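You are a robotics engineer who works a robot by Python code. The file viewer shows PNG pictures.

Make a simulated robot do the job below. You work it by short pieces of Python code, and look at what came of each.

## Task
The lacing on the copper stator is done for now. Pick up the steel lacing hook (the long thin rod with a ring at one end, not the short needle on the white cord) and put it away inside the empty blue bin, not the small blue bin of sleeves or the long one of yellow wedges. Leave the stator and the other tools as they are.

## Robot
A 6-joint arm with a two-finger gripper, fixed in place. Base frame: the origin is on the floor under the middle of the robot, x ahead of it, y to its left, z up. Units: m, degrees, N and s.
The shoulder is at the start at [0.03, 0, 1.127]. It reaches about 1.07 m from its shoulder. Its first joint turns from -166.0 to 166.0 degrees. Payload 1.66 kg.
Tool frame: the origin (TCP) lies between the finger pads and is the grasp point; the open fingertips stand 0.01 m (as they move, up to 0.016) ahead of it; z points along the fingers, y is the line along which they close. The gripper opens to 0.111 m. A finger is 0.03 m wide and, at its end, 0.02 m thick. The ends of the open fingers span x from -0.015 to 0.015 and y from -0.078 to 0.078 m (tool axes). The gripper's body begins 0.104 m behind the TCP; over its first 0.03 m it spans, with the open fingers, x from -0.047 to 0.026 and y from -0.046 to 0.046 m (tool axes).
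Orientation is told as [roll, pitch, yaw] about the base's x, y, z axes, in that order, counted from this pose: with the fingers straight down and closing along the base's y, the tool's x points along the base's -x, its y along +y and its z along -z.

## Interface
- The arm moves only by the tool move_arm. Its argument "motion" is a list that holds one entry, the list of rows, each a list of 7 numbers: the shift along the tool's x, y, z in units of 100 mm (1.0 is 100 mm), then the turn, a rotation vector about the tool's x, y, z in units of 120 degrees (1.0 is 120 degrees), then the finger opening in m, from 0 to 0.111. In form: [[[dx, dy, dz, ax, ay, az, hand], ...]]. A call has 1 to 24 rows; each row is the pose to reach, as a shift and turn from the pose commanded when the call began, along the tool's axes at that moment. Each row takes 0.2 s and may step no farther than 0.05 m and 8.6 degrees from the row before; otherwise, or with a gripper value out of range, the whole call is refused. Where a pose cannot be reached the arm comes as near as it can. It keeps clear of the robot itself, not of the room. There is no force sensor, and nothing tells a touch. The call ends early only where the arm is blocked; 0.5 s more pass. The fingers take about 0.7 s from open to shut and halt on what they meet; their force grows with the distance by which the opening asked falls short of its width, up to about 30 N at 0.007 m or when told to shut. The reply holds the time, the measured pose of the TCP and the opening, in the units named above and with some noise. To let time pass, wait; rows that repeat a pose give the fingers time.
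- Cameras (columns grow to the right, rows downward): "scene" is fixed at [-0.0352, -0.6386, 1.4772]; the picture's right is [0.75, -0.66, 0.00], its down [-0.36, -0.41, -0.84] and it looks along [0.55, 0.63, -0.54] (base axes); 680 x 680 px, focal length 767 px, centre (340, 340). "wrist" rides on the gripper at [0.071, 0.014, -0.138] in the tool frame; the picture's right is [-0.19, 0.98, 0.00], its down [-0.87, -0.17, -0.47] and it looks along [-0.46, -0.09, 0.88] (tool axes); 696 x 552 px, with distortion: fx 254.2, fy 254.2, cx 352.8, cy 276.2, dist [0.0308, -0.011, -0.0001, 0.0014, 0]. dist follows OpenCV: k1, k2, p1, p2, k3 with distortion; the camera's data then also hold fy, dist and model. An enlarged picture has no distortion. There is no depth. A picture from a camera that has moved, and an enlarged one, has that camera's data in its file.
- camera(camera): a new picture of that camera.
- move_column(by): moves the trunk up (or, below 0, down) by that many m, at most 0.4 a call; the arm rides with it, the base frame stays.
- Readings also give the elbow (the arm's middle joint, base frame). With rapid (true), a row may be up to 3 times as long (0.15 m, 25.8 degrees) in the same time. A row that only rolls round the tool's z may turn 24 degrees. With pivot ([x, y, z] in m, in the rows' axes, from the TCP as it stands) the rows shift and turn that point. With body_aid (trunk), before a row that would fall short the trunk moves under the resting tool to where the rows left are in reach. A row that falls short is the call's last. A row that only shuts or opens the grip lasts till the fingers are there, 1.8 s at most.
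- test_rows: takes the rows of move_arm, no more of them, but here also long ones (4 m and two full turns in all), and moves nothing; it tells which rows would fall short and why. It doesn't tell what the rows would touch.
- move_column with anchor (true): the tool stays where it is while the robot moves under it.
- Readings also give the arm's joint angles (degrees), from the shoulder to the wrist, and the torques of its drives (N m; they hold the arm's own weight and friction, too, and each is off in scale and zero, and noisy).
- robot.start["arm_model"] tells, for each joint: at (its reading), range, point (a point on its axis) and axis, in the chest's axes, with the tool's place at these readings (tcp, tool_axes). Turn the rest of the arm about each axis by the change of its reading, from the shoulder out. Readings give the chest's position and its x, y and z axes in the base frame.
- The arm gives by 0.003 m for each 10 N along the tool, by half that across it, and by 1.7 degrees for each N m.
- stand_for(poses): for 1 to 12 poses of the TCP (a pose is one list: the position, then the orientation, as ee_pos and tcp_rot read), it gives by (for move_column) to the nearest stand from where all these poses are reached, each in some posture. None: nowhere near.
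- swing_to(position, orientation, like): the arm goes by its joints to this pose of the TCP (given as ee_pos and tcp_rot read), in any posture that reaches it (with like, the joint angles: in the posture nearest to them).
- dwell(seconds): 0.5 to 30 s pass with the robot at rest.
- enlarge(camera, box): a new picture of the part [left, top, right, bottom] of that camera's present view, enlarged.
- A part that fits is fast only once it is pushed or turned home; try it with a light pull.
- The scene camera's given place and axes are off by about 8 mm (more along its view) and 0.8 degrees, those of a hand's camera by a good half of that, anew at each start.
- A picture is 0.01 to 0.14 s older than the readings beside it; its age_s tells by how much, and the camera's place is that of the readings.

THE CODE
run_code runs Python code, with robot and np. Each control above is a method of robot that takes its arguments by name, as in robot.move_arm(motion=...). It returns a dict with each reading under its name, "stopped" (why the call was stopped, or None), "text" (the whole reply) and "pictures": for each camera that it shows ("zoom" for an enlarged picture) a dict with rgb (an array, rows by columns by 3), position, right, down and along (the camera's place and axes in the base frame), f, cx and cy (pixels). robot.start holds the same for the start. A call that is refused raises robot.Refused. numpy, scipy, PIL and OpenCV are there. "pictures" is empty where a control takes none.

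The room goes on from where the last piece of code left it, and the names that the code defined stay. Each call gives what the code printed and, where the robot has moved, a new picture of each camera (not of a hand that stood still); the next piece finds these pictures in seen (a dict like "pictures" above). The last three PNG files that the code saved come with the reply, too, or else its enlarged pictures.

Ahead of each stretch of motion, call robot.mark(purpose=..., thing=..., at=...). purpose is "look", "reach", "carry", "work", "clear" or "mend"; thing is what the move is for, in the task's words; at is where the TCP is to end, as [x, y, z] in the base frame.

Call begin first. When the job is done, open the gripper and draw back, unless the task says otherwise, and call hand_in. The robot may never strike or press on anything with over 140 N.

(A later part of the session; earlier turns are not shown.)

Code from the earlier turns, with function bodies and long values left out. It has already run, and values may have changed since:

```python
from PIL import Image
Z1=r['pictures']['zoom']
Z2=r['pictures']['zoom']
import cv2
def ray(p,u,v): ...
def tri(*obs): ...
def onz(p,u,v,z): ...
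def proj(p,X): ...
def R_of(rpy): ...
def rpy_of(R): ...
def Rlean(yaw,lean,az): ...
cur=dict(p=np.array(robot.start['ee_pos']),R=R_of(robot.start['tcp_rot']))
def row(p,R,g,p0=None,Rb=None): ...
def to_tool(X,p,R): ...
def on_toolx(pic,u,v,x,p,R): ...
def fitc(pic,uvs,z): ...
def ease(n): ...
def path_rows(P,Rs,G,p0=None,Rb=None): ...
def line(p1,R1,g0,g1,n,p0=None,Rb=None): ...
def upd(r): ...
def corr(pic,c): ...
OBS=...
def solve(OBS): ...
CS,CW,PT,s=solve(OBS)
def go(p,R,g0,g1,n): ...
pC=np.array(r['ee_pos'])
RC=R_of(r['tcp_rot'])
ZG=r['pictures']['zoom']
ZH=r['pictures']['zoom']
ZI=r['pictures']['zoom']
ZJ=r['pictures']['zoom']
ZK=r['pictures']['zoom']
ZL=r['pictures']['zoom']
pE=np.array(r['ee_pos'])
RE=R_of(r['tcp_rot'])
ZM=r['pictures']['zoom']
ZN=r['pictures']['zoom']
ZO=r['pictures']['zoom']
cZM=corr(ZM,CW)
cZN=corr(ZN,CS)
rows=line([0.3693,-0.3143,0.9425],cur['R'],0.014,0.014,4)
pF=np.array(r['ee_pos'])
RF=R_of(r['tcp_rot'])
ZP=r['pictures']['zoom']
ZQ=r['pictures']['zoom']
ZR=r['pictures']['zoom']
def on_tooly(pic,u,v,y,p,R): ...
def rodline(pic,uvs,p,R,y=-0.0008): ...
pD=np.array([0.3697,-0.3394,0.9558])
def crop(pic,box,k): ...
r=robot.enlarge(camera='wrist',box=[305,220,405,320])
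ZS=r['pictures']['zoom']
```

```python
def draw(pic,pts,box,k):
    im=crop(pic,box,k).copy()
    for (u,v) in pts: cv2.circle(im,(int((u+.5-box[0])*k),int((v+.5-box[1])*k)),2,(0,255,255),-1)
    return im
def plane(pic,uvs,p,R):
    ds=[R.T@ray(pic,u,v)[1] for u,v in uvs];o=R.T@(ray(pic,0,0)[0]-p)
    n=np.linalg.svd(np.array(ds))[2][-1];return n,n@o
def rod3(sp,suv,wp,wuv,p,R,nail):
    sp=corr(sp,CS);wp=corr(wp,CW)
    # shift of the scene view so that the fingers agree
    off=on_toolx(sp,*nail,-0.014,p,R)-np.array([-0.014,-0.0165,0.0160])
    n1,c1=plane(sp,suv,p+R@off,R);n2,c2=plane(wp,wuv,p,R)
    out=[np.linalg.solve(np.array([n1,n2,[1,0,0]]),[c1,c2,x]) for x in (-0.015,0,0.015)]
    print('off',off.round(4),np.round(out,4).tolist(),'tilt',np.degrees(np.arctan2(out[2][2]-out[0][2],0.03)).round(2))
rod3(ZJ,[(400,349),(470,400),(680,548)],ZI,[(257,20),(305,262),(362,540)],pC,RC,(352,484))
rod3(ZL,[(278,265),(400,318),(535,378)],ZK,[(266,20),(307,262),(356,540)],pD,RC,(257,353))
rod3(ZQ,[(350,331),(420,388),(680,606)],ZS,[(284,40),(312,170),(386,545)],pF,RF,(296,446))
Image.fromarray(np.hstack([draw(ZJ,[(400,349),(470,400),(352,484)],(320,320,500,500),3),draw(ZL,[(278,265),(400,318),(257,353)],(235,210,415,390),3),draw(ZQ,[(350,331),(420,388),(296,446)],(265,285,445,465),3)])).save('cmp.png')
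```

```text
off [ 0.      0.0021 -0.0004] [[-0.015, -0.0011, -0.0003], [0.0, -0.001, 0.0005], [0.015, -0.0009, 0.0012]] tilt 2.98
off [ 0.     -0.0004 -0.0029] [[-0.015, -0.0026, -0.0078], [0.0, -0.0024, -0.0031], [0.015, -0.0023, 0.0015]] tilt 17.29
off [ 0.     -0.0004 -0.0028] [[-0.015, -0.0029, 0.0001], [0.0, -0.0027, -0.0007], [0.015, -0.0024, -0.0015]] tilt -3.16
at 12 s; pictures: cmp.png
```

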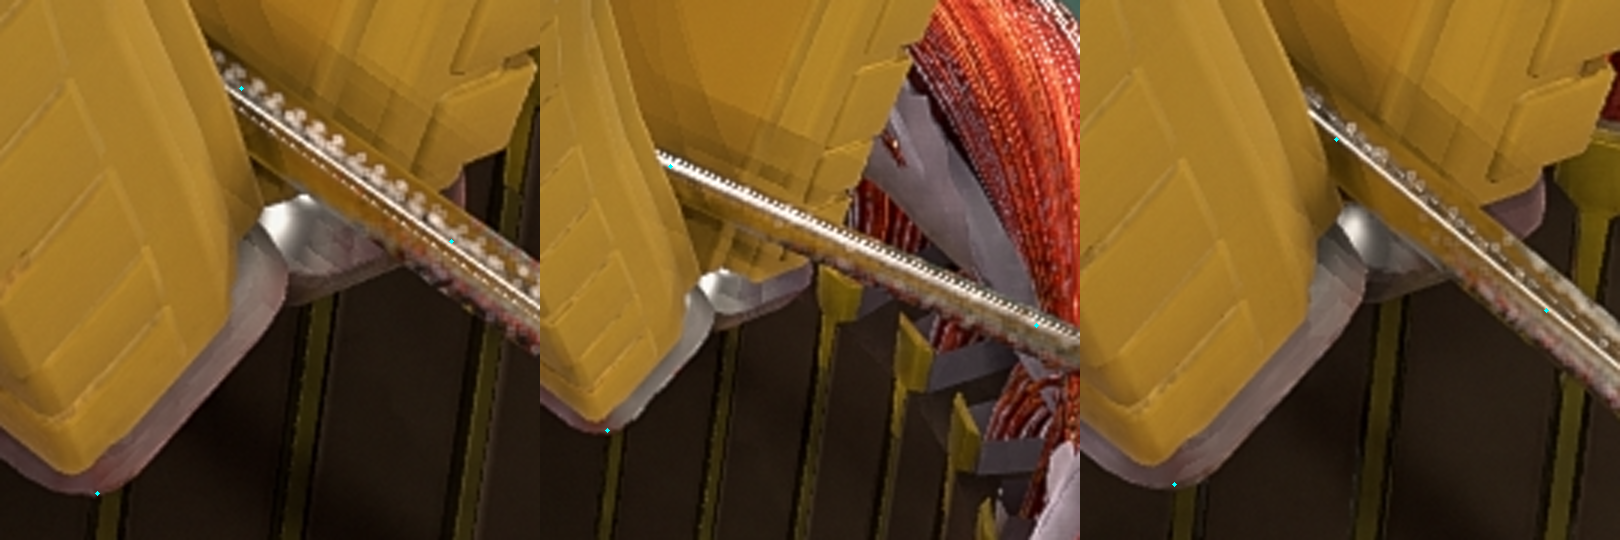

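```python
robot.mark(purpose='carry',thing='steel lacing hook',at=[0.86,0.22,0.78])
r=go([0.3693,-0.3143,0.9565],cur['R'],0,0,3)
pG=np.array(r['ee_pos']);RG=R_of(r['tcp_rot'])
WG=robot.camera(camera='wrist')['pictures']['wrist']
r=robot.enlarge(camera='wrist',box=[260,120,460,340]); ZT=r['pictures']['zoom']
r=robot.enlarge(camera='scene',box=[350,440,590,680]); ZU=r['pictures']['zoom']
```

```text
rows 3 max step 0.0067 max turn 0.0
clock: 13.4
ee_pos: [0.3703, -0.3136, 0.9559]
tcp_rot: [-0.2, -0.1, -90.4]
opening: 0.0
joint angles: [42.7, 14.2, 0.0, 128.3, -0.1, 90.0, 47.6]
joint torques: [0.58, -14.29, -0.01, -8.6, -0.01, -0.06, -0.11]
elbow: [0.0971, -0.062, 1.4193]
joints allow a turn about the tool's z of: [120.0, -220.0]
trunk travel left (down, up): [-0.055, 0.535]
chest position: [-0.0011, -0.0003, 1.0578]
chest axes: [[1.0, 0.0, 0.0], [0.0, 1.0, 0.0], [0.0, 0.0, 1.0]]
at 13 s; pictures: scene, wrist, 077_zoom.png, 078_zoom.png
```

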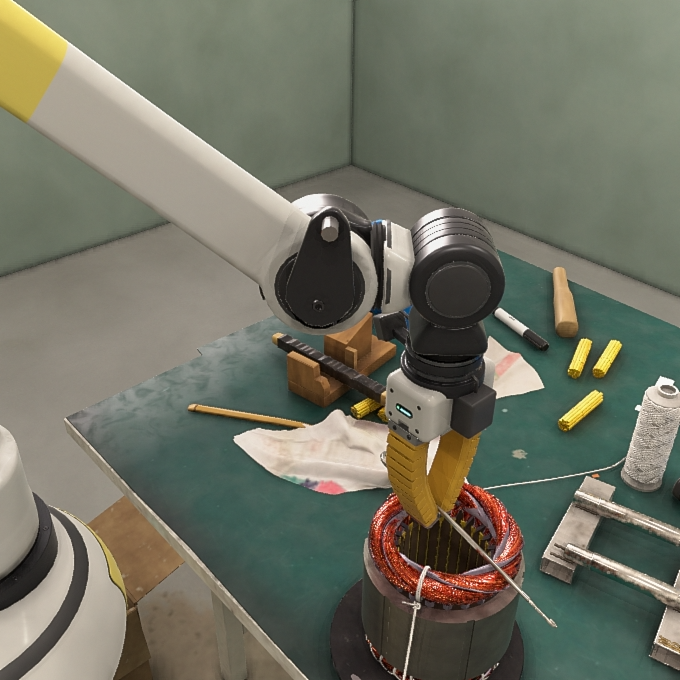

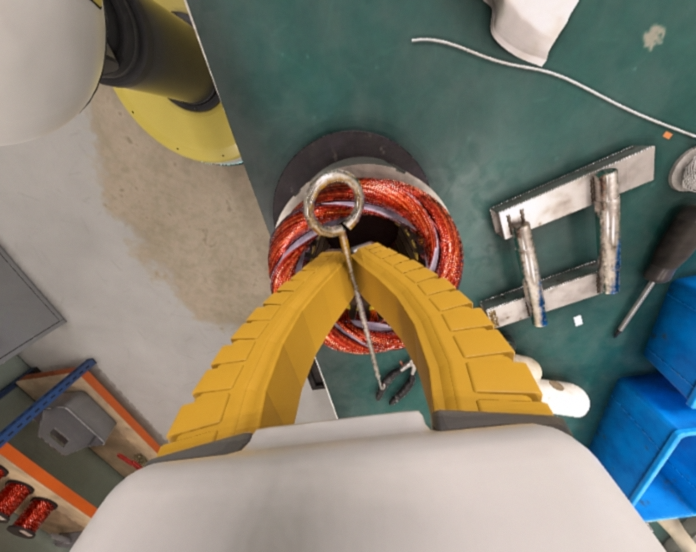

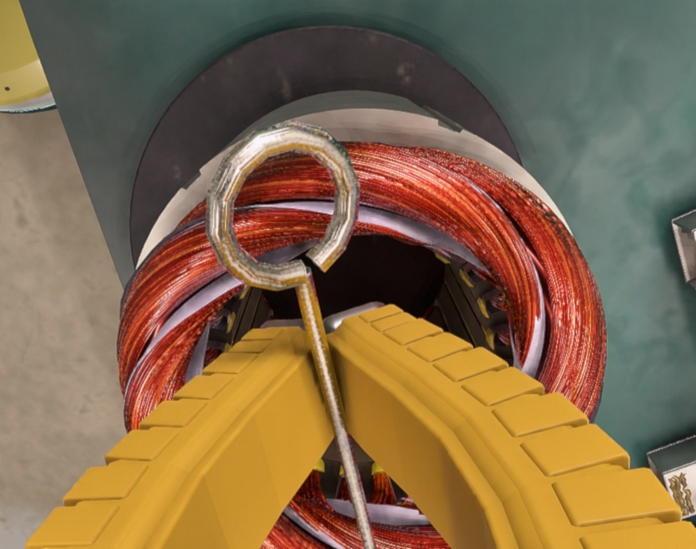

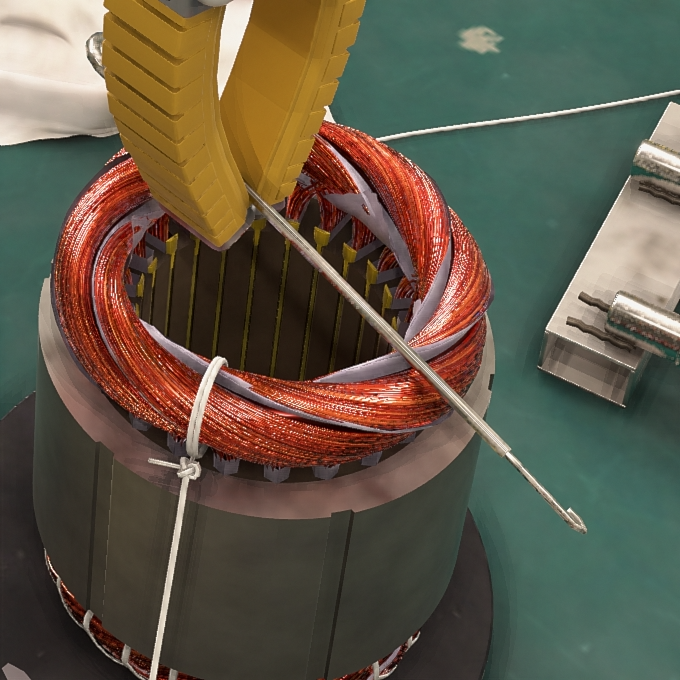

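```python
from scipy import ndimage
def shift_of(a,b,box,rng=50):
    t=cv2.cvtColor(a['rgb'],cv2.COLOR_RGB2GRAY)[box[1]:box[3],box[0]:box[2]];g=cv2.cvtColor(b['rgb'],cv2.COLOR_RGB2GRAY)
    m=cv2.matchTemplate(g,t,cv2.TM_CCOEFF_NORMED);y,x=np.unravel_index(m.argmax(),m.shape)
    fx=0.5*(m[y,x-1]-m[y,x+1])/(m[y,x-1]-2*m[y,x]+m[y,x+1]);fy=0.5*(m[y-1,x]-m[y+1,x])/(m[y-1,x]-2*m[y,x]+m[y+1,x])
    return x+fx-box[0],y+fy-box[1],m.max()
print(shift_of(ZR,ZU,(170,190,240,262)))
r=robot.enlarge(camera='scene',box=[375,460,495,580]); ZV=r['pictures']['zoom']
r=robot.enlarge(camera='wrist',box=[305,220,405,320]); ZW=r['pictures']['zoom']
sh=shift_of(ZQ,ZV,(220,300,335,420));print(sh)
M=np.float32([[1,0,-sh[0]],[0,1,-sh[1]]]);al=dict(rgb=cv2.warpAffine(ZV['rgb'],M,(680,680)))
bl=dict(rgb=((al['rgb'].astype(int)+ZQ['rgb'])//2).astype(np.uint8))
Image.fromarray(np.hstack([crop(x,(300,270,480,450),3) for x in (ZQ,al,bl)])).save('cmp.png')
Image.fromarray(np.hstack([ZS['rgb'],ZW['rgb']])).save('w.png')
Image.fromarray(ZV['rgb']).save('v.png')
```

```text
(np.float64(4.300183147192001), np.float64(-30.440757393836975), np.float32(0.92808026))
(np.float64(8.078736640512943), np.float64(-59.84083142876625), np.float32(0.93890154))
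at 13 s; pictures: cmp.png, w.png, v.png
```

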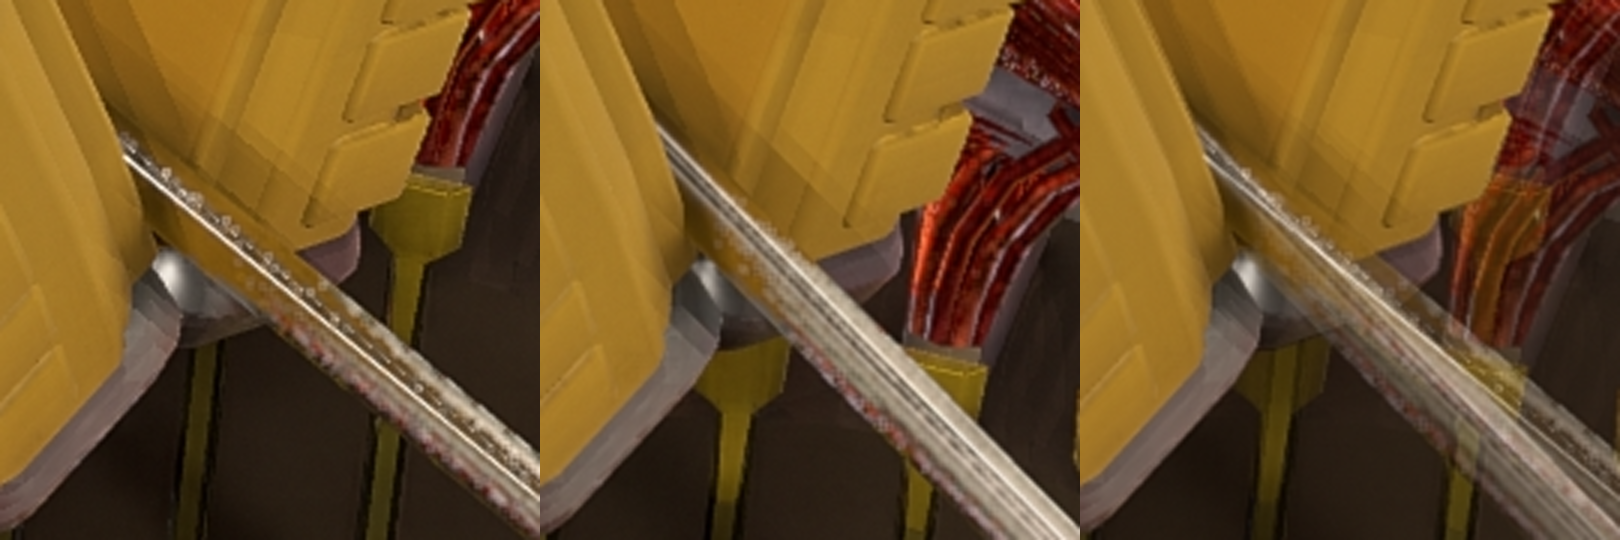

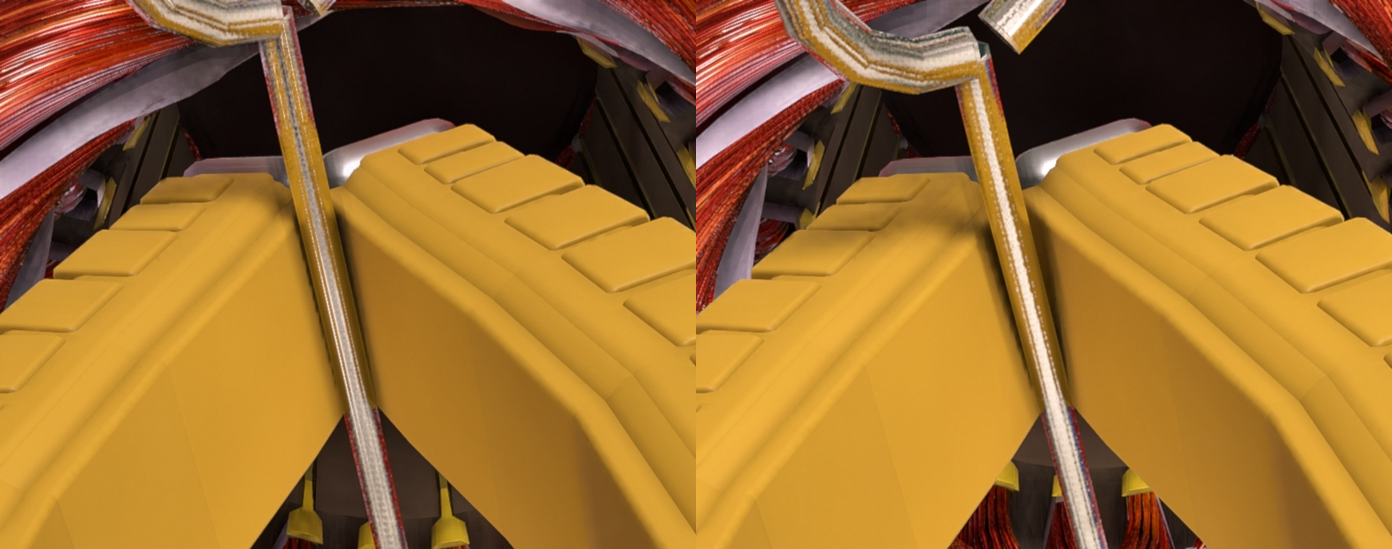

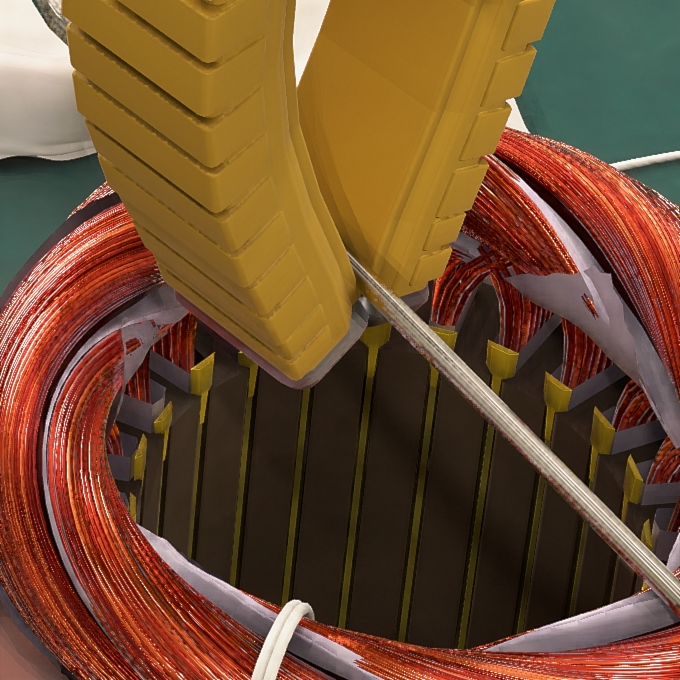

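```python
robot.mark(purpose='mend',thing='steel lacing hook',at=[0.3693,-0.3143,0.9412])
rows=line([0.3693,-0.3143,0.9412],cur['R'],0,0,3)
rows.append(rows[-1][:6]+[0.014])
r=upd(robot.move_arm(motion=[rows])); cur['p']=np.array([0.3693,-0.3143,0.9412])
pH=np.array(r['ee_pos']);RH=R_of(r['tcp_rot'])
WH=robot.camera(camera='wrist')['pictures']['wrist']
r=robot.enlarge(camera='wrist',box=[260,120,460,340]); ZX=r['pictures']['zoom']
r=robot.enlarge(camera='scene',box=[350,440,590,680]); ZY=r['pictures']['zoom']
```

```text
rows 3 max step 0.0074 max turn 0.0
clock: 14.8
ee_pos: [0.3692, -0.3147, 0.9417]
tcp_rot: [-0.2, -0.1, -90.4]
opening: 0.0147
joint angles: [42.8, 15.8, 0.0, 131.0, -0.1, 90.0, 47.5]
joint torques: [0.74, -14.3, 0.22, -8.17, 0.0, -0.12, -0.08]
elbow: [0.1036, -0.07, 1.4185]
joints allow a turn about the tool's z of: [120.0, -220.0]
trunk travel left (down, up): [-0.055, 0.535]
chest position: [-0.0011, -0.0003, 1.0578]
chest axes: [[1.0, 0.0, 0.0], [0.0, 1.0, 0.0], [0.0, 0.0, 1.0]]
at 15 s; pictures: scene, wrist, 084_zoom.png, 085_zoom.png
```

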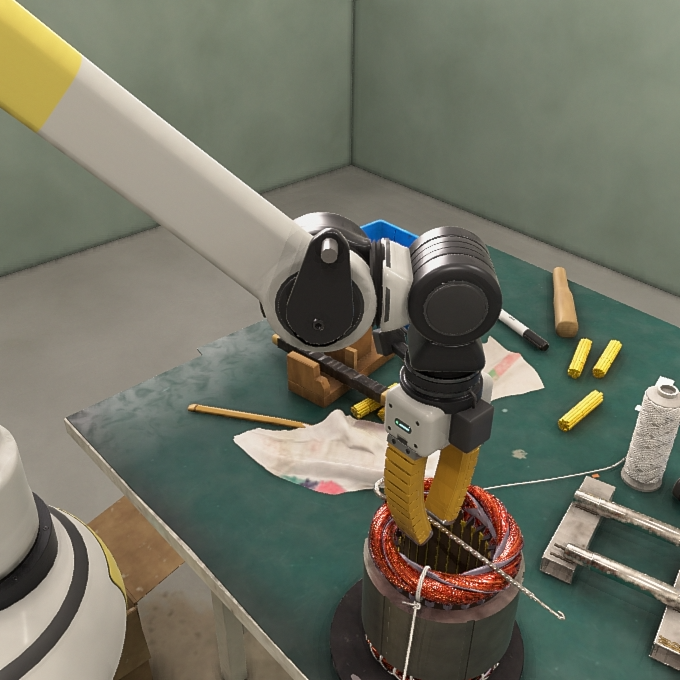

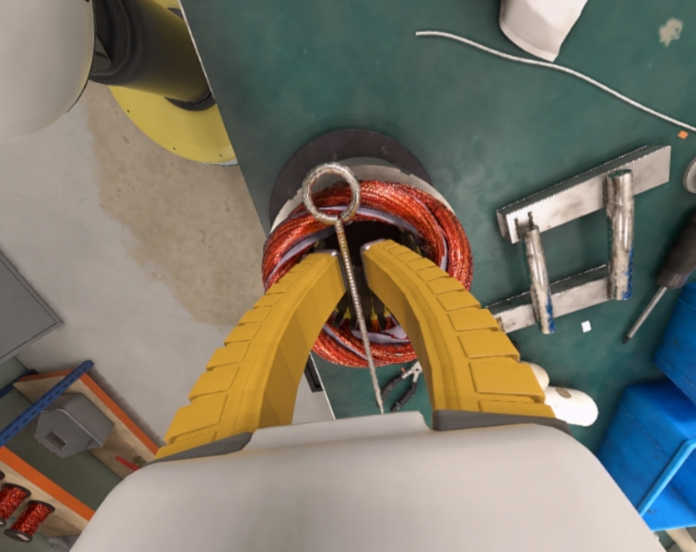

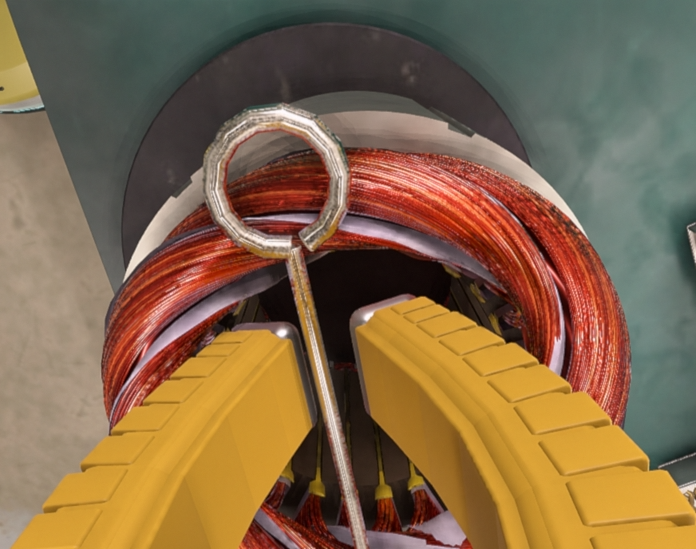

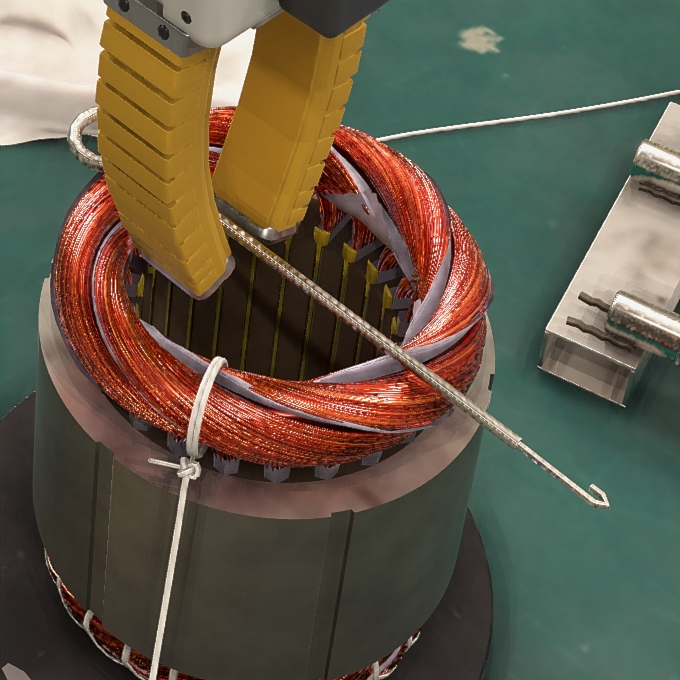

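```python
def on_toolz(pic,u,v,z,p,R):
    o,d=ray(corr(pic,CW),u,v); o=R.T@(o-p); d=R.T@d
    return (o+d*(z-o[2])/d[2]).round(4)
print('open 1',on_toolz(ZG,253,8,0.002,pC,RC))
print('case 1',on_toolz(ZI,256,10,0.002,pC,RC))
print('open 1 again',on_toolz(ZM,286,187,0.002,pE,RE))
print('case 2',on_toolz(ZP,303,258,-0.003,pF,RF), on_toolz(ZS,281,25,-0.003,pF,RF))
print('now',on_toolz(ZX,294,251,0.003,pH,RH),on_toolz(ZX,357,540,0.003,pH,RH))
for n,(pic,uvs) in dict(first=(Z1,[(523,439),(610,499)]),second=(ZO,[(521,437),(609,498)]),now=(ZY,[(519,442),(608,505)])).items():
    print(n,[onz(corr(pic,CS),*uv,0.939) for uv in uvs])
```

```text
open 1 [ 0.0605 -0.0008  0.002 ]
case 1 [ 0.0602 -0.0003  0.002 ]
open 1 again [ 0.0604 -0.0016  0.002 ]
case 2 [ 0.0368 -0.0025 -0.003 ] [ 0.0365 -0.0021 -0.003 ]
now [ 0.037  -0.0038  0.003 ] [-0.0476 -0.004   0.003 ]
first [array([ 0.3681, -0.4374,  0.939 ]), array([ 0.3696, -0.4671,  0.939 ])]
second [array([ 0.3682, -0.4366,  0.939 ]), array([ 0.3697, -0.4667,  0.939 ])]
now [array([ 0.3663, -0.4373,  0.939 ]), array([ 0.3674, -0.4679,  0.939 ])]
at 15 s; pictures: none, as the robot has not moved
```

```python
robot.mark(purpose='mend',thing='steel lacing hook',at=[0.3675,-0.326,0.9415])
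rows=line([0.3675,-0.326,0.9415],cur['R'],0.014,0.014,3)
rows.append(rows[-1][:6]+[0.0])
r=upd(robot.move_arm(motion=[rows])); cur['p']=np.array([0.3675,-0.326,0.9415])
pI=np.array(r['ee_pos']);RI=R_of(r['tcp_rot'])
WI=robot.camera(camera='wrist')['pictures']['wrist']
r=robot.enlarge(camera='wrist',box=[260,120,460,340]); Za=r['pictures']['zoom']
r=robot.enlarge(camera='scene',box=[350,440,590,680]); Zb=r['pictures']['zoom']
```

```text
rows 3 max step 0.0057 max turn 0.0
clock: 16.4
ee_pos: [0.3677, -0.3274, 0.9421]
tcp_rot: [-0.2, 0.0, -90.4]
opening: 0.0
joint angles: [44.0, 16.7, 0.0, 130.4, -0.1, 90.0, 46.2]
joint torques: [0.53, -14.25, 0.32, -8.45, -0.03, -0.09, -0.12]
elbow: [0.1061, -0.0727, 1.4143]
joints allow a turn about the tool's z of: [120.0, -210.0]
trunk travel left (down, up): [-0.055, 0.535]
chest position: [-0.0011, -0.0003, 1.0578]
chest axes: [[1.0, 0.0, 0.0], [0.0, 1.0, 0.0], [0.0, 0.0, 1.0]]
at 16 s; pictures: scene, wrist, 089_zoom.png, 090_zoom.png
```

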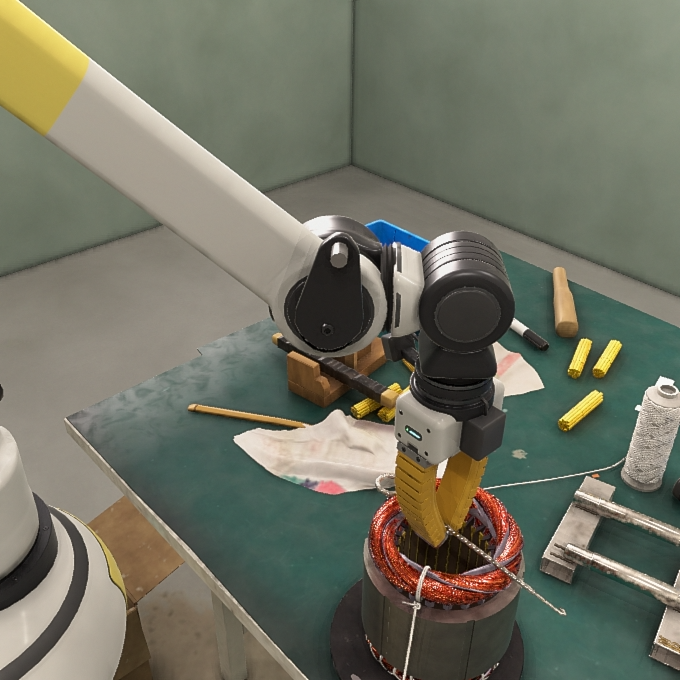

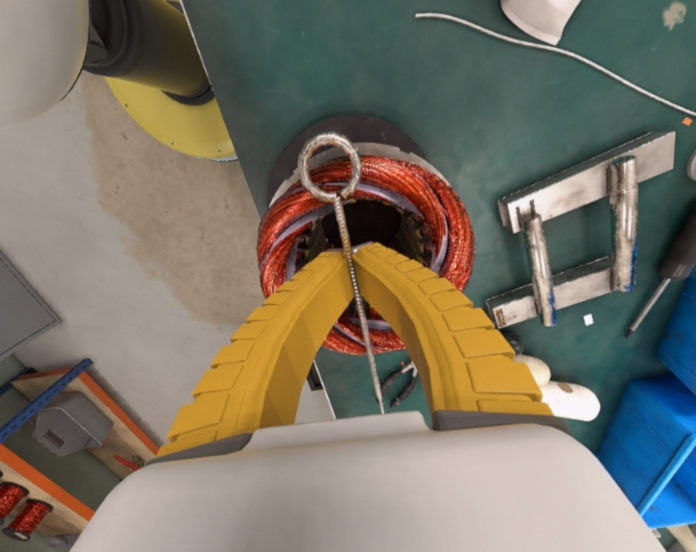

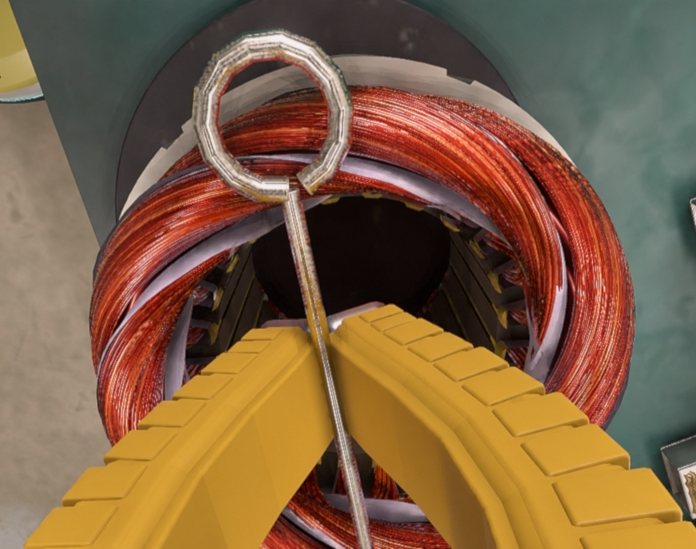

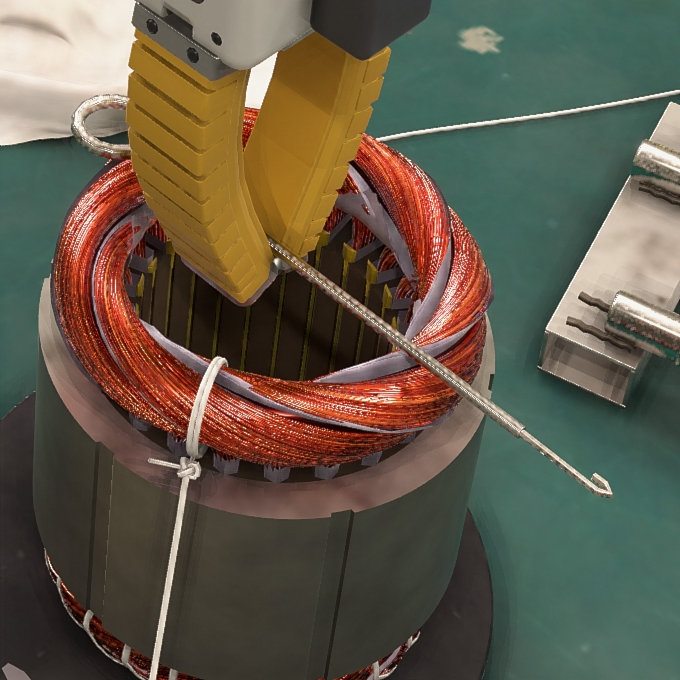

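```python
print('neck',on_toolz(Za,292,192,0.0,pI,RI),'ring',on_toolz(Za,273,115,0.0,pI,RI))
for n,uv in dict(a=(400,252),b=(440,278),c=(470,302),d=(497,330),e=(528,368),f=(550,410),g=(305,262),h=(255,313),i=(218,357),j=(193,390),k=(167,437)).items():
    print(n,on_toolx(corr(WI,CW),*uv,0.015,pI,RI))
def Rplace(psi,lean): return Rlean(-90+psi,lean,psi)
def spline_rows(pts,R1,n,g,rot_from=0.1):
    from scipy.special import comb
    pts=np.array(pts);k=len(pts)-1;t=np.linspace(0,1,800)
    B=sum(comb(k,i)*((1-t)**(k-i)*t**i)[:,None]*pts[i] for i in range(k+1))
    L=np.r_[0,np.cumsum(np.linalg.norm(np.diff(B,axis=0),axis=1))];s=ease(n)
    P=np.array([[np.interp(x*L[-1],L,B[:,j]) for j in range(3)] for x in s])
    return P,s
P,s=spline_rows([[0.3675,-0.326,0.975],[0.43,-0.25,0.99],[0.70,0.07,0.96],[0.838,0.221,0.905]],None,24,0)
Rs=[Rlean(-90.3+(24.3)*k,13*k,-0.3+24.3*k) for k in s]
print(np.round([R[2,0] for R in Rs],4).max())
p_l=np.array([0.3675,-0.326,0.975])
rowsT=[row(p_l,cur['R'],0)]+[row(p,R,0) for p,R in list(zip(P,Rs))[3::2]]+[row([0.862,0.232,0.785],Rplace(24,13),0)]
print(robot.test_rows(motion=[rowsT])['text'])
for lean in (11,12,13,14,15):
    print(lean,robot.test_rows(motion=[[row([0.838,0.221,0.905],Rplace(24,13),0),row([0.862,0.232,0.785],Rplace(24,lean),0)]])['text'])
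```

```text
neck [ 0.0489 -0.0013  0.    ] ring [ 0.0642 -0.0018  0.    ]
a [ 0.015   0.0271 -0.0064]
b [ 0.015   0.0388 -0.0406]
c [ 0.015   0.0435 -0.0603]
d [ 0.015   0.0453 -0.076 ]
e [ 0.015   0.0457 -0.0906]
f [ 0.015   0.0438 -0.1017]
g [ 0.015  -0.0292  0.003 ]
h [ 0.015  -0.0438 -0.0451]
i [ 0.015  -0.0487 -0.0701]
j [ 0.015  -0.0502 -0.0835]
k [ 0.015  -0.0489 -0.0978]
-0.0
every row is in reach
11 would fall short: row 2 (row 2: joint 2 at its end (1 is at the shoulder); short by 0.01 m and 0.0 degrees; the last pose is in reach with the trunk moved by -0.05 m; with body_aid the robot looks for a place from which the rows are in reach)
12 every row is in reach
13 every row is in reach
14 every row is in reach
15 every row is in reach
at 16 s; pictures: scene, wrist
```

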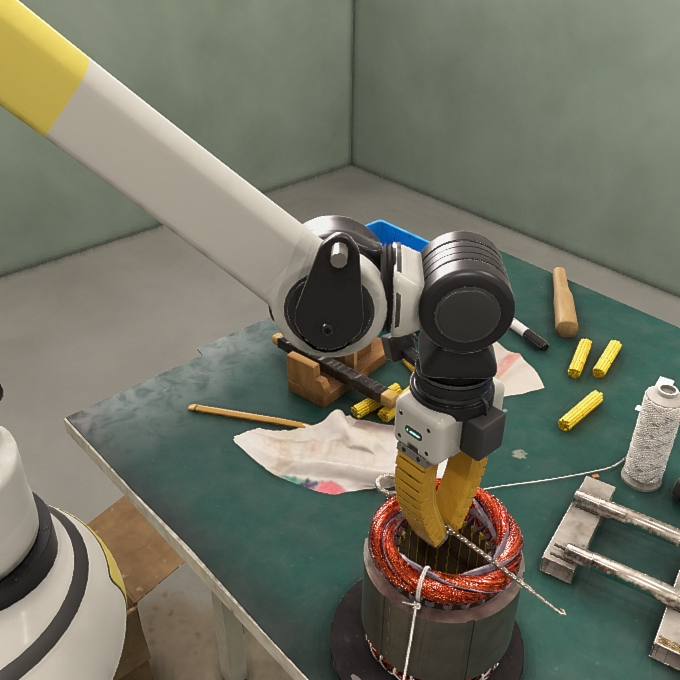

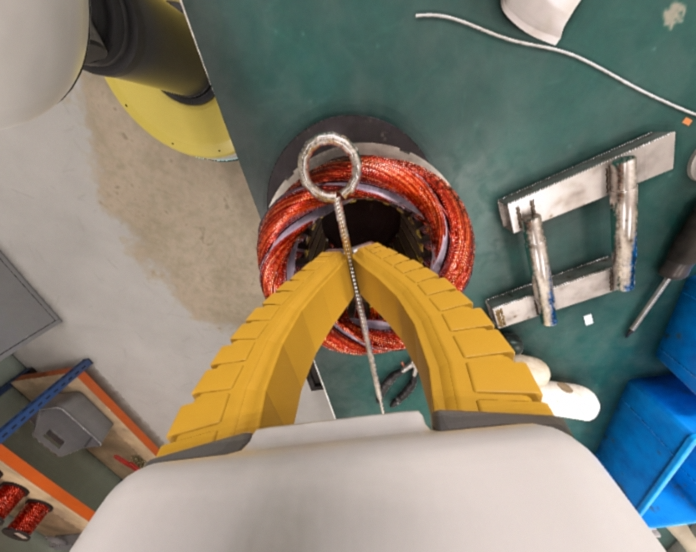

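```python
robot.mark(purpose='carry',thing='steel lacing hook',at=[0.862,0.232,0.785])
r=go(p_l,cur['R'],0,0,5)
pJ=np.array(r['ee_pos']);RJ=R_of(r['tcp_rot'])
r=robot.enlarge(camera='wrist',box=[260,120,460,340]); Zc=r['pictures']['zoom']
r=robot.enlarge(camera='scene',box=[350,410,590,650]); Zd=r['pictures']['zoom']
```

```text
rows 5 max step 0.0099 max turn 0.0
clock: 17.7
ee_pos: [0.3677, -0.3269, 0.9742]
tcp_rot: [-0.2, 0.0, -90.4]
opening: 0.0
joint angles: [44.0, 13.2, 0.0, 124.7, -0.1, 90.0, 46.2]
joint torques: [-0.07, -13.66, -0.3, -8.9, -0.07, 0.01, -0.08]
elbow: [0.0916, -0.0608, 1.4196]
joints allow a turn about the tool's z of: [120.0, -210.0]
trunk travel left (down, up): [-0.055, 0.535]
chest position: [-0.001, -0.0004, 1.0578]
chest axes: [[1.0, 0.0, -0.0001], [0.0, 1.0, 0.0001], [0.0001, -0.0001, 1.0]]
at 18 s; pictures: scene, wrist, 100_zoom.png, 101_zoom.png
```

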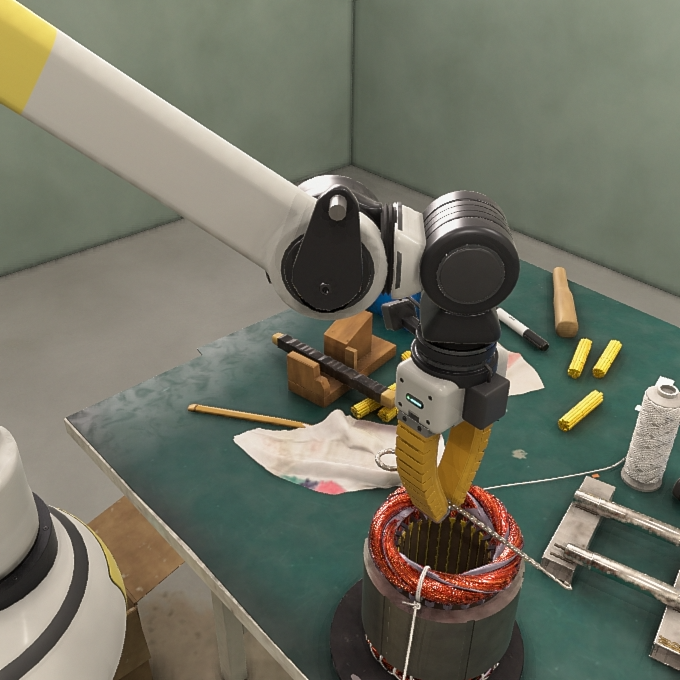

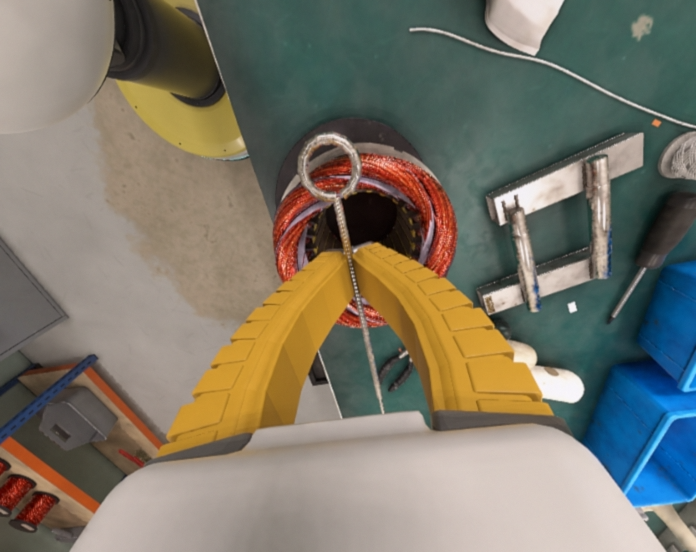

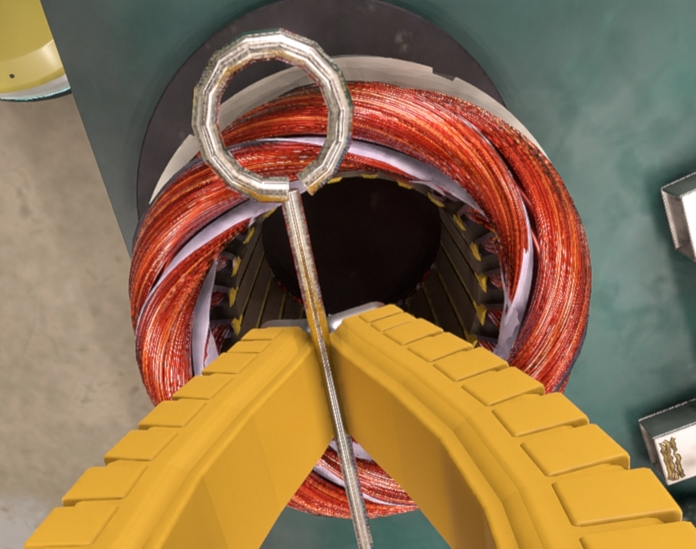

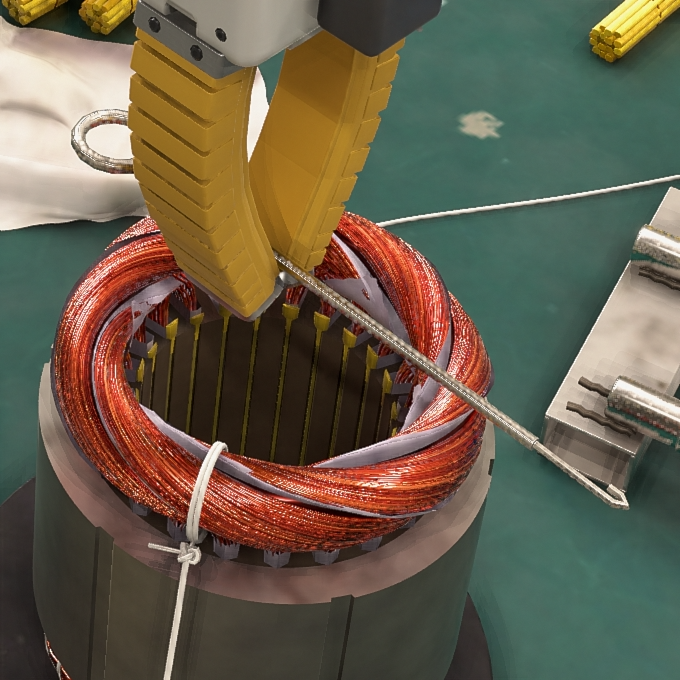

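```python
rows=path_rows(P,Rs,[0]*24)
r=upd(robot.move_arm(motion=[rows])); cur['p']=P[-1].copy();cur['R']=Rs[-1]
pK=np.array(r['ee_pos']);RK=R_of(r['tcp_rot']);print(cur['p'],rpy_of(cur['R']))
WK=robot.camera(camera='wrist')['pictures']['wrist']
r=robot.enlarge(camera='wrist',box=[220,90,520,420]); Ze=r['pictures']['zoom']
r=robot.enlarge(camera='scene',box=[300,160,500,360]); Zf=r['pictures']['zoom']
```

```text
rows 24 max step 0.0453 max turn 1.72
clock: 22.9
ee_pos: [0.8362, 0.222, 0.9043]
tcp_rot: [13.0, -0.1, -65.9]
opening: 0.0
joint angles: [-14.8, 65.7, 0.0, 100.6, 2.0, 77.2, 80.5]
joint torques: [0.49, -29.52, 0.12, -10.4, 0.03, -0.43, -0.06]
elbow: [0.3597, 0.0859, 1.2121]
joints allow a turn about the tool's z of: [90.0, -250.0]
trunk travel left (down, up): [-0.055, 0.535]
chest position: [-0.0012, -0.0003, 1.0578]
chest axes: [[1.0, 0.0, 0.0001], [0.0, 1.0, 0.0], [-0.0001, 0.0, 1.0]]
[0.838 0.221 0.905] [ 13.   0. -66.]
at 23 s; pictures: scene, wrist, 105_zoom.png, 106_zoom.png
```

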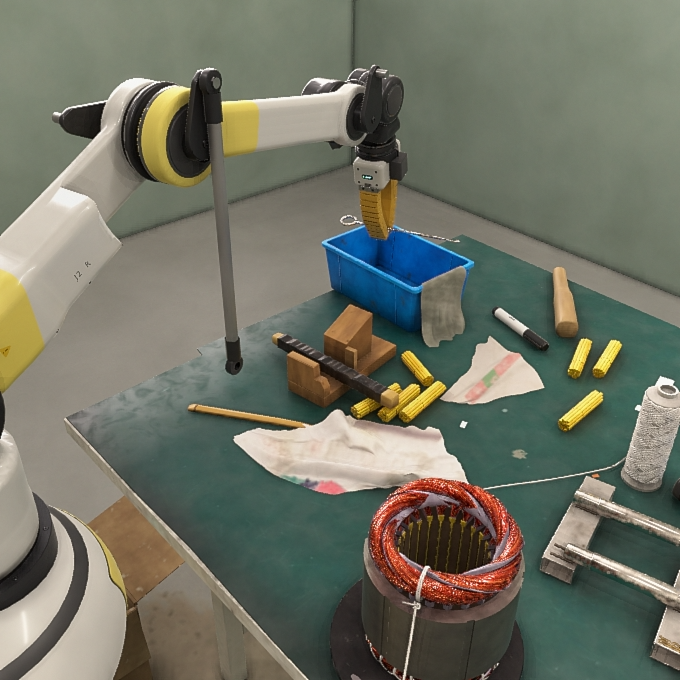

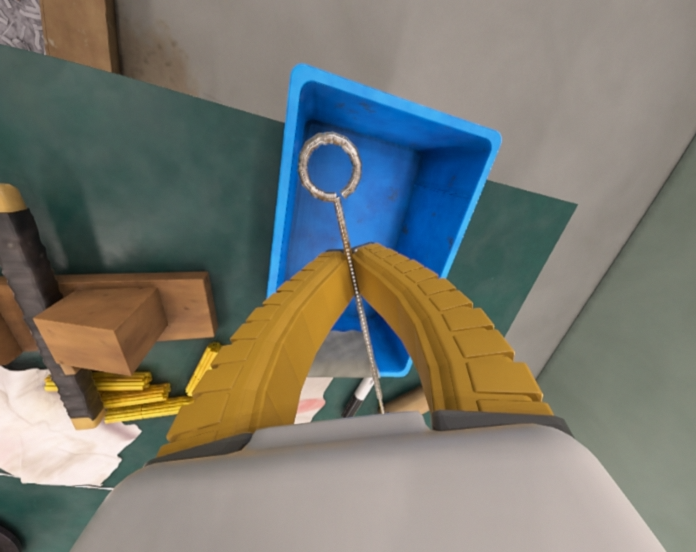

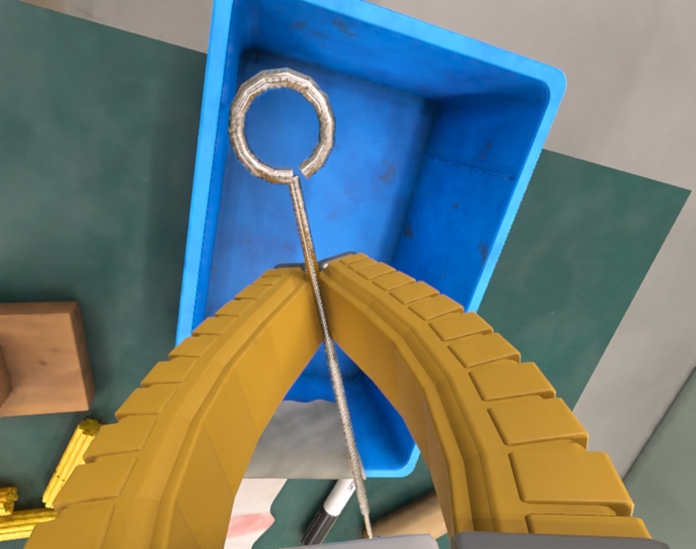

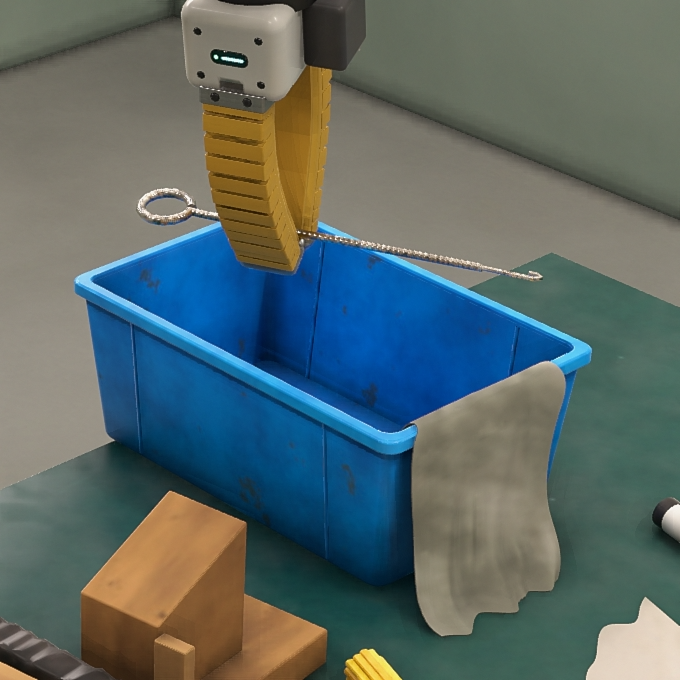

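```python
r=robot.enlarge(camera='wrist',box=[270,50,520,250]); Zg=r['pictures']['zoom']
r=robot.enlarge(camera='wrist',box=[290,290,440,420]); Zh=r['pictures']['zoom']
g=Zg['rgb'].astype(float); 
def enh(a):
    lab=cv2.cvtColor(a,cv2.COLOR_RGB2LAB);lab[...,0]=cv2.createCLAHE(4.0,(4,4)).apply(lab[...,0]);return cv2.cvtColor(lab,cv2.COLOR_LAB2RGB)
Image.fromarray(enh(Zg['rgb'])).save('a.png');Image.fromarray(enh(Zh['rgb'])).save('b.png')
r=robot.enlarge(camera='scene',box=[315,200,480,345]); Zi=r['pictures']['zoom'];Image.fromarray(enh(Zi['rgb'])).save('c.png')
```

```text
at 23 s; pictures: a.png, b.png, c.png
```

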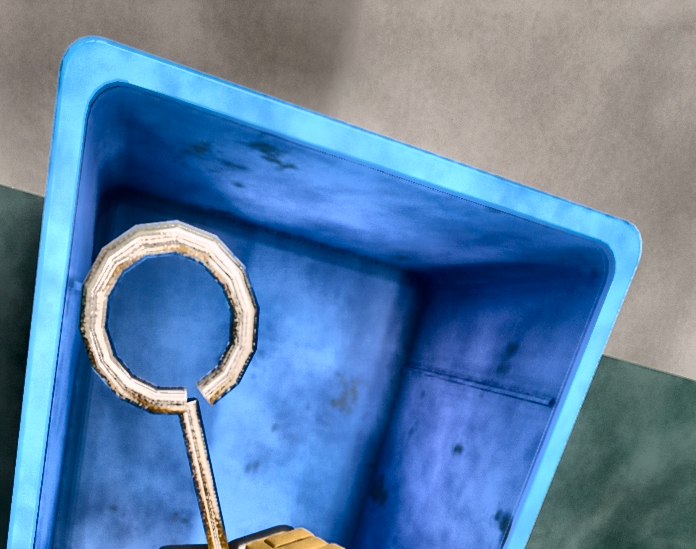

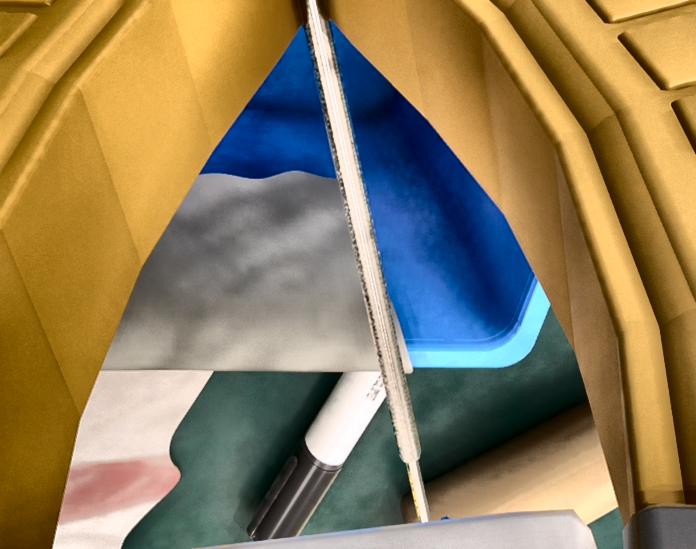

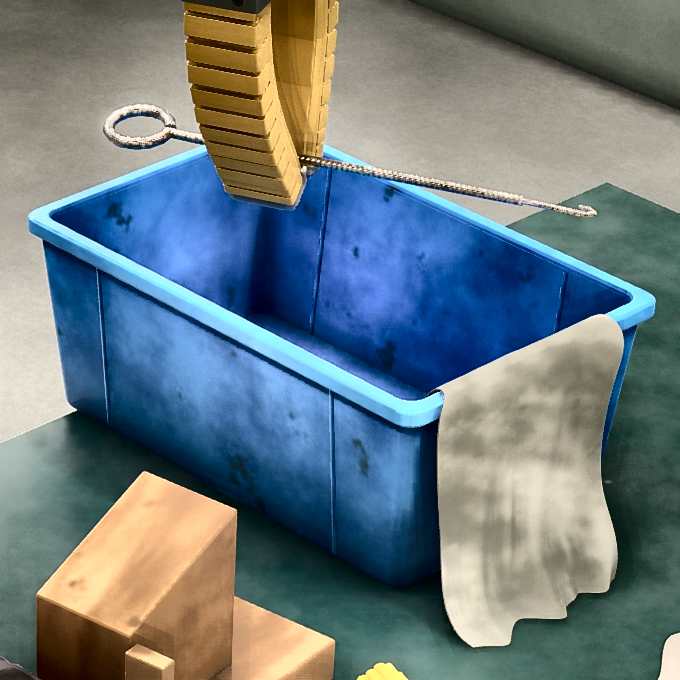

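```python
OBS2=dict(OBS)
OBS2.update(
 hring=[(Zi,'s',139,126),(Zg,'w',169,316)],
 hstep=[(Zi,'s',521,200),(Zh,'w',410,458)],
 in_nl=[(Zi,'s',52,215),(Zg,'w',98,89)],
 in_fl=[(Z2,'s',276,109),(Zg,'w',609,246)],
 in_fr=[(Zi,'s',634,299),(Zh,'w',508,342)],
 ribfloor=[(Zi,'s',313,333),(Zg,'w',408,368)],
 ribtop=[(Z2,'s',324,136),(Zg,'w',553,402)],
 stain=[(Zi,'s',119,214),(Zg,'w',268,153)],
 stain2=[(Zi,'s',389,194),(Zg,'w',503,519)],
 tfar=[(Zi,'s',608,183),(WK,'w',577,205)],
 block=OBS['block']+[(WK,'w',155,287)],
)
CS2,CW2,PT2,s2=solve(OBS2)
print('ring in tool',to_tool(PT2['hring'],pK,RK).round(4),'step',to_tool(PT2['hstep'],pK,RK).round(4))
print(np.round(s2.fun[-70:-20],1))
```

```text
cost 28.72661474648032 scene [-0.0021  0.0022 -0.0071] [-0.42  0.53 -0.08] wrist [-0.0016 -0.0008 -0.    ] [ 0.27 -0.19 -0.34] nail [0.0133 0.0153 0.0114]
ring [ 0.3695 -0.2633  0.9376] [0.0007 0.0008 0.0027]
neck [ 0.3699 -0.2777  0.9386] [0.0007 0.0009 0.003 ]
step [ 0.3691 -0.4372  0.9386] [0.001  0.0012 0.003 ]
tip [ 0.3714 -0.4676  0.9367] [0.001  0.0012 0.0029]
tcorner [0.2475 0.2842 0.7557] [0.0018 0.002  0.0047]
stick [0.3951 0.1785 0.762 ] [0.002  0.0019 0.0041]
rimnl [0.7886 0.3282 0.8495] [0.0043 0.0033 0.0046]
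rimnr [0.788  0.0939 0.8494] [0.0035 0.0024 0.0041]
block [0.6993 0.1602 0.8293] [0.0012 0.0018 0.0033]
rodend [0.5853 0.2116 0.7879] [0.003  0.0024 0.0045]
spot [ 0.6875 -0.2107  0.7572] [0.0054 0.0025 0.007 ]
cordend [ 0.4559 -0.1679  0.7571] [0.0015 0.0016 0.0039]
orange [ 0.7313 -0.3065  0.7551] [0.004  0.0022 0.0043]
white [ 0.6885 -0.5663  0.7532] [0.0056 0.0056 0.0059]
hring [0.8085 0.2798 0.9061] [0.0011 0.0008 0.004 ]
hstep [0.8787 0.1225 0.907 ] [0.0015 0.002  0.0032]
in_nl [0.7928 0.3194 0.8541] [0.001  0.0011 0.0042]
in_fl [0.9292 0.322  0.8512] [0.0037 0.0016 0.0055]
in_fr [0.9301 0.0986 0.8529] [0.0019 0.002  0.0035]
ribfloor [0.9248 0.2806 0.7643] [0.0025 0.0014 0.005 ]
ribtop [0.9311 0.2811 0.8498] [0.0029 0.0012 0.0046]
stain [0.8345 0.3205 0.8408] [0.0014 0.0012 0.0046]
stain2 [0.9309 0.2445 0.8479] [0.0025 0.0013 0.0042]
tfar [1.162  0.3018 0.7596] [0.0058 0.0022 0.0056]
ring in tool [ 0.0641 -0.0012 -0.0023] step [-0.1082 -0.0013 -0.0028]
[-0.5 -0.3  0.3  0.3 -0.1  0.   0.5  0.1 -0.4 -0.2  0.1 -0.  -0.  -0.
  0.3 -0.4 -0.1 -0.1  0.   0.  -0.  -0.  -1.1  0.4  0.2  0.2  0.3 -0.4
 -0.2 -0.2  0.5 -0.2 -0.2 -0.2  0.3 -0.2 -0.1 -0.1  0.2 -0.  -0.  -0.
 -0.   0.   0.   0.  -0.1  0.2  0.1  0.1]
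at 23 s; pictures: none, as the robot has not moved
```

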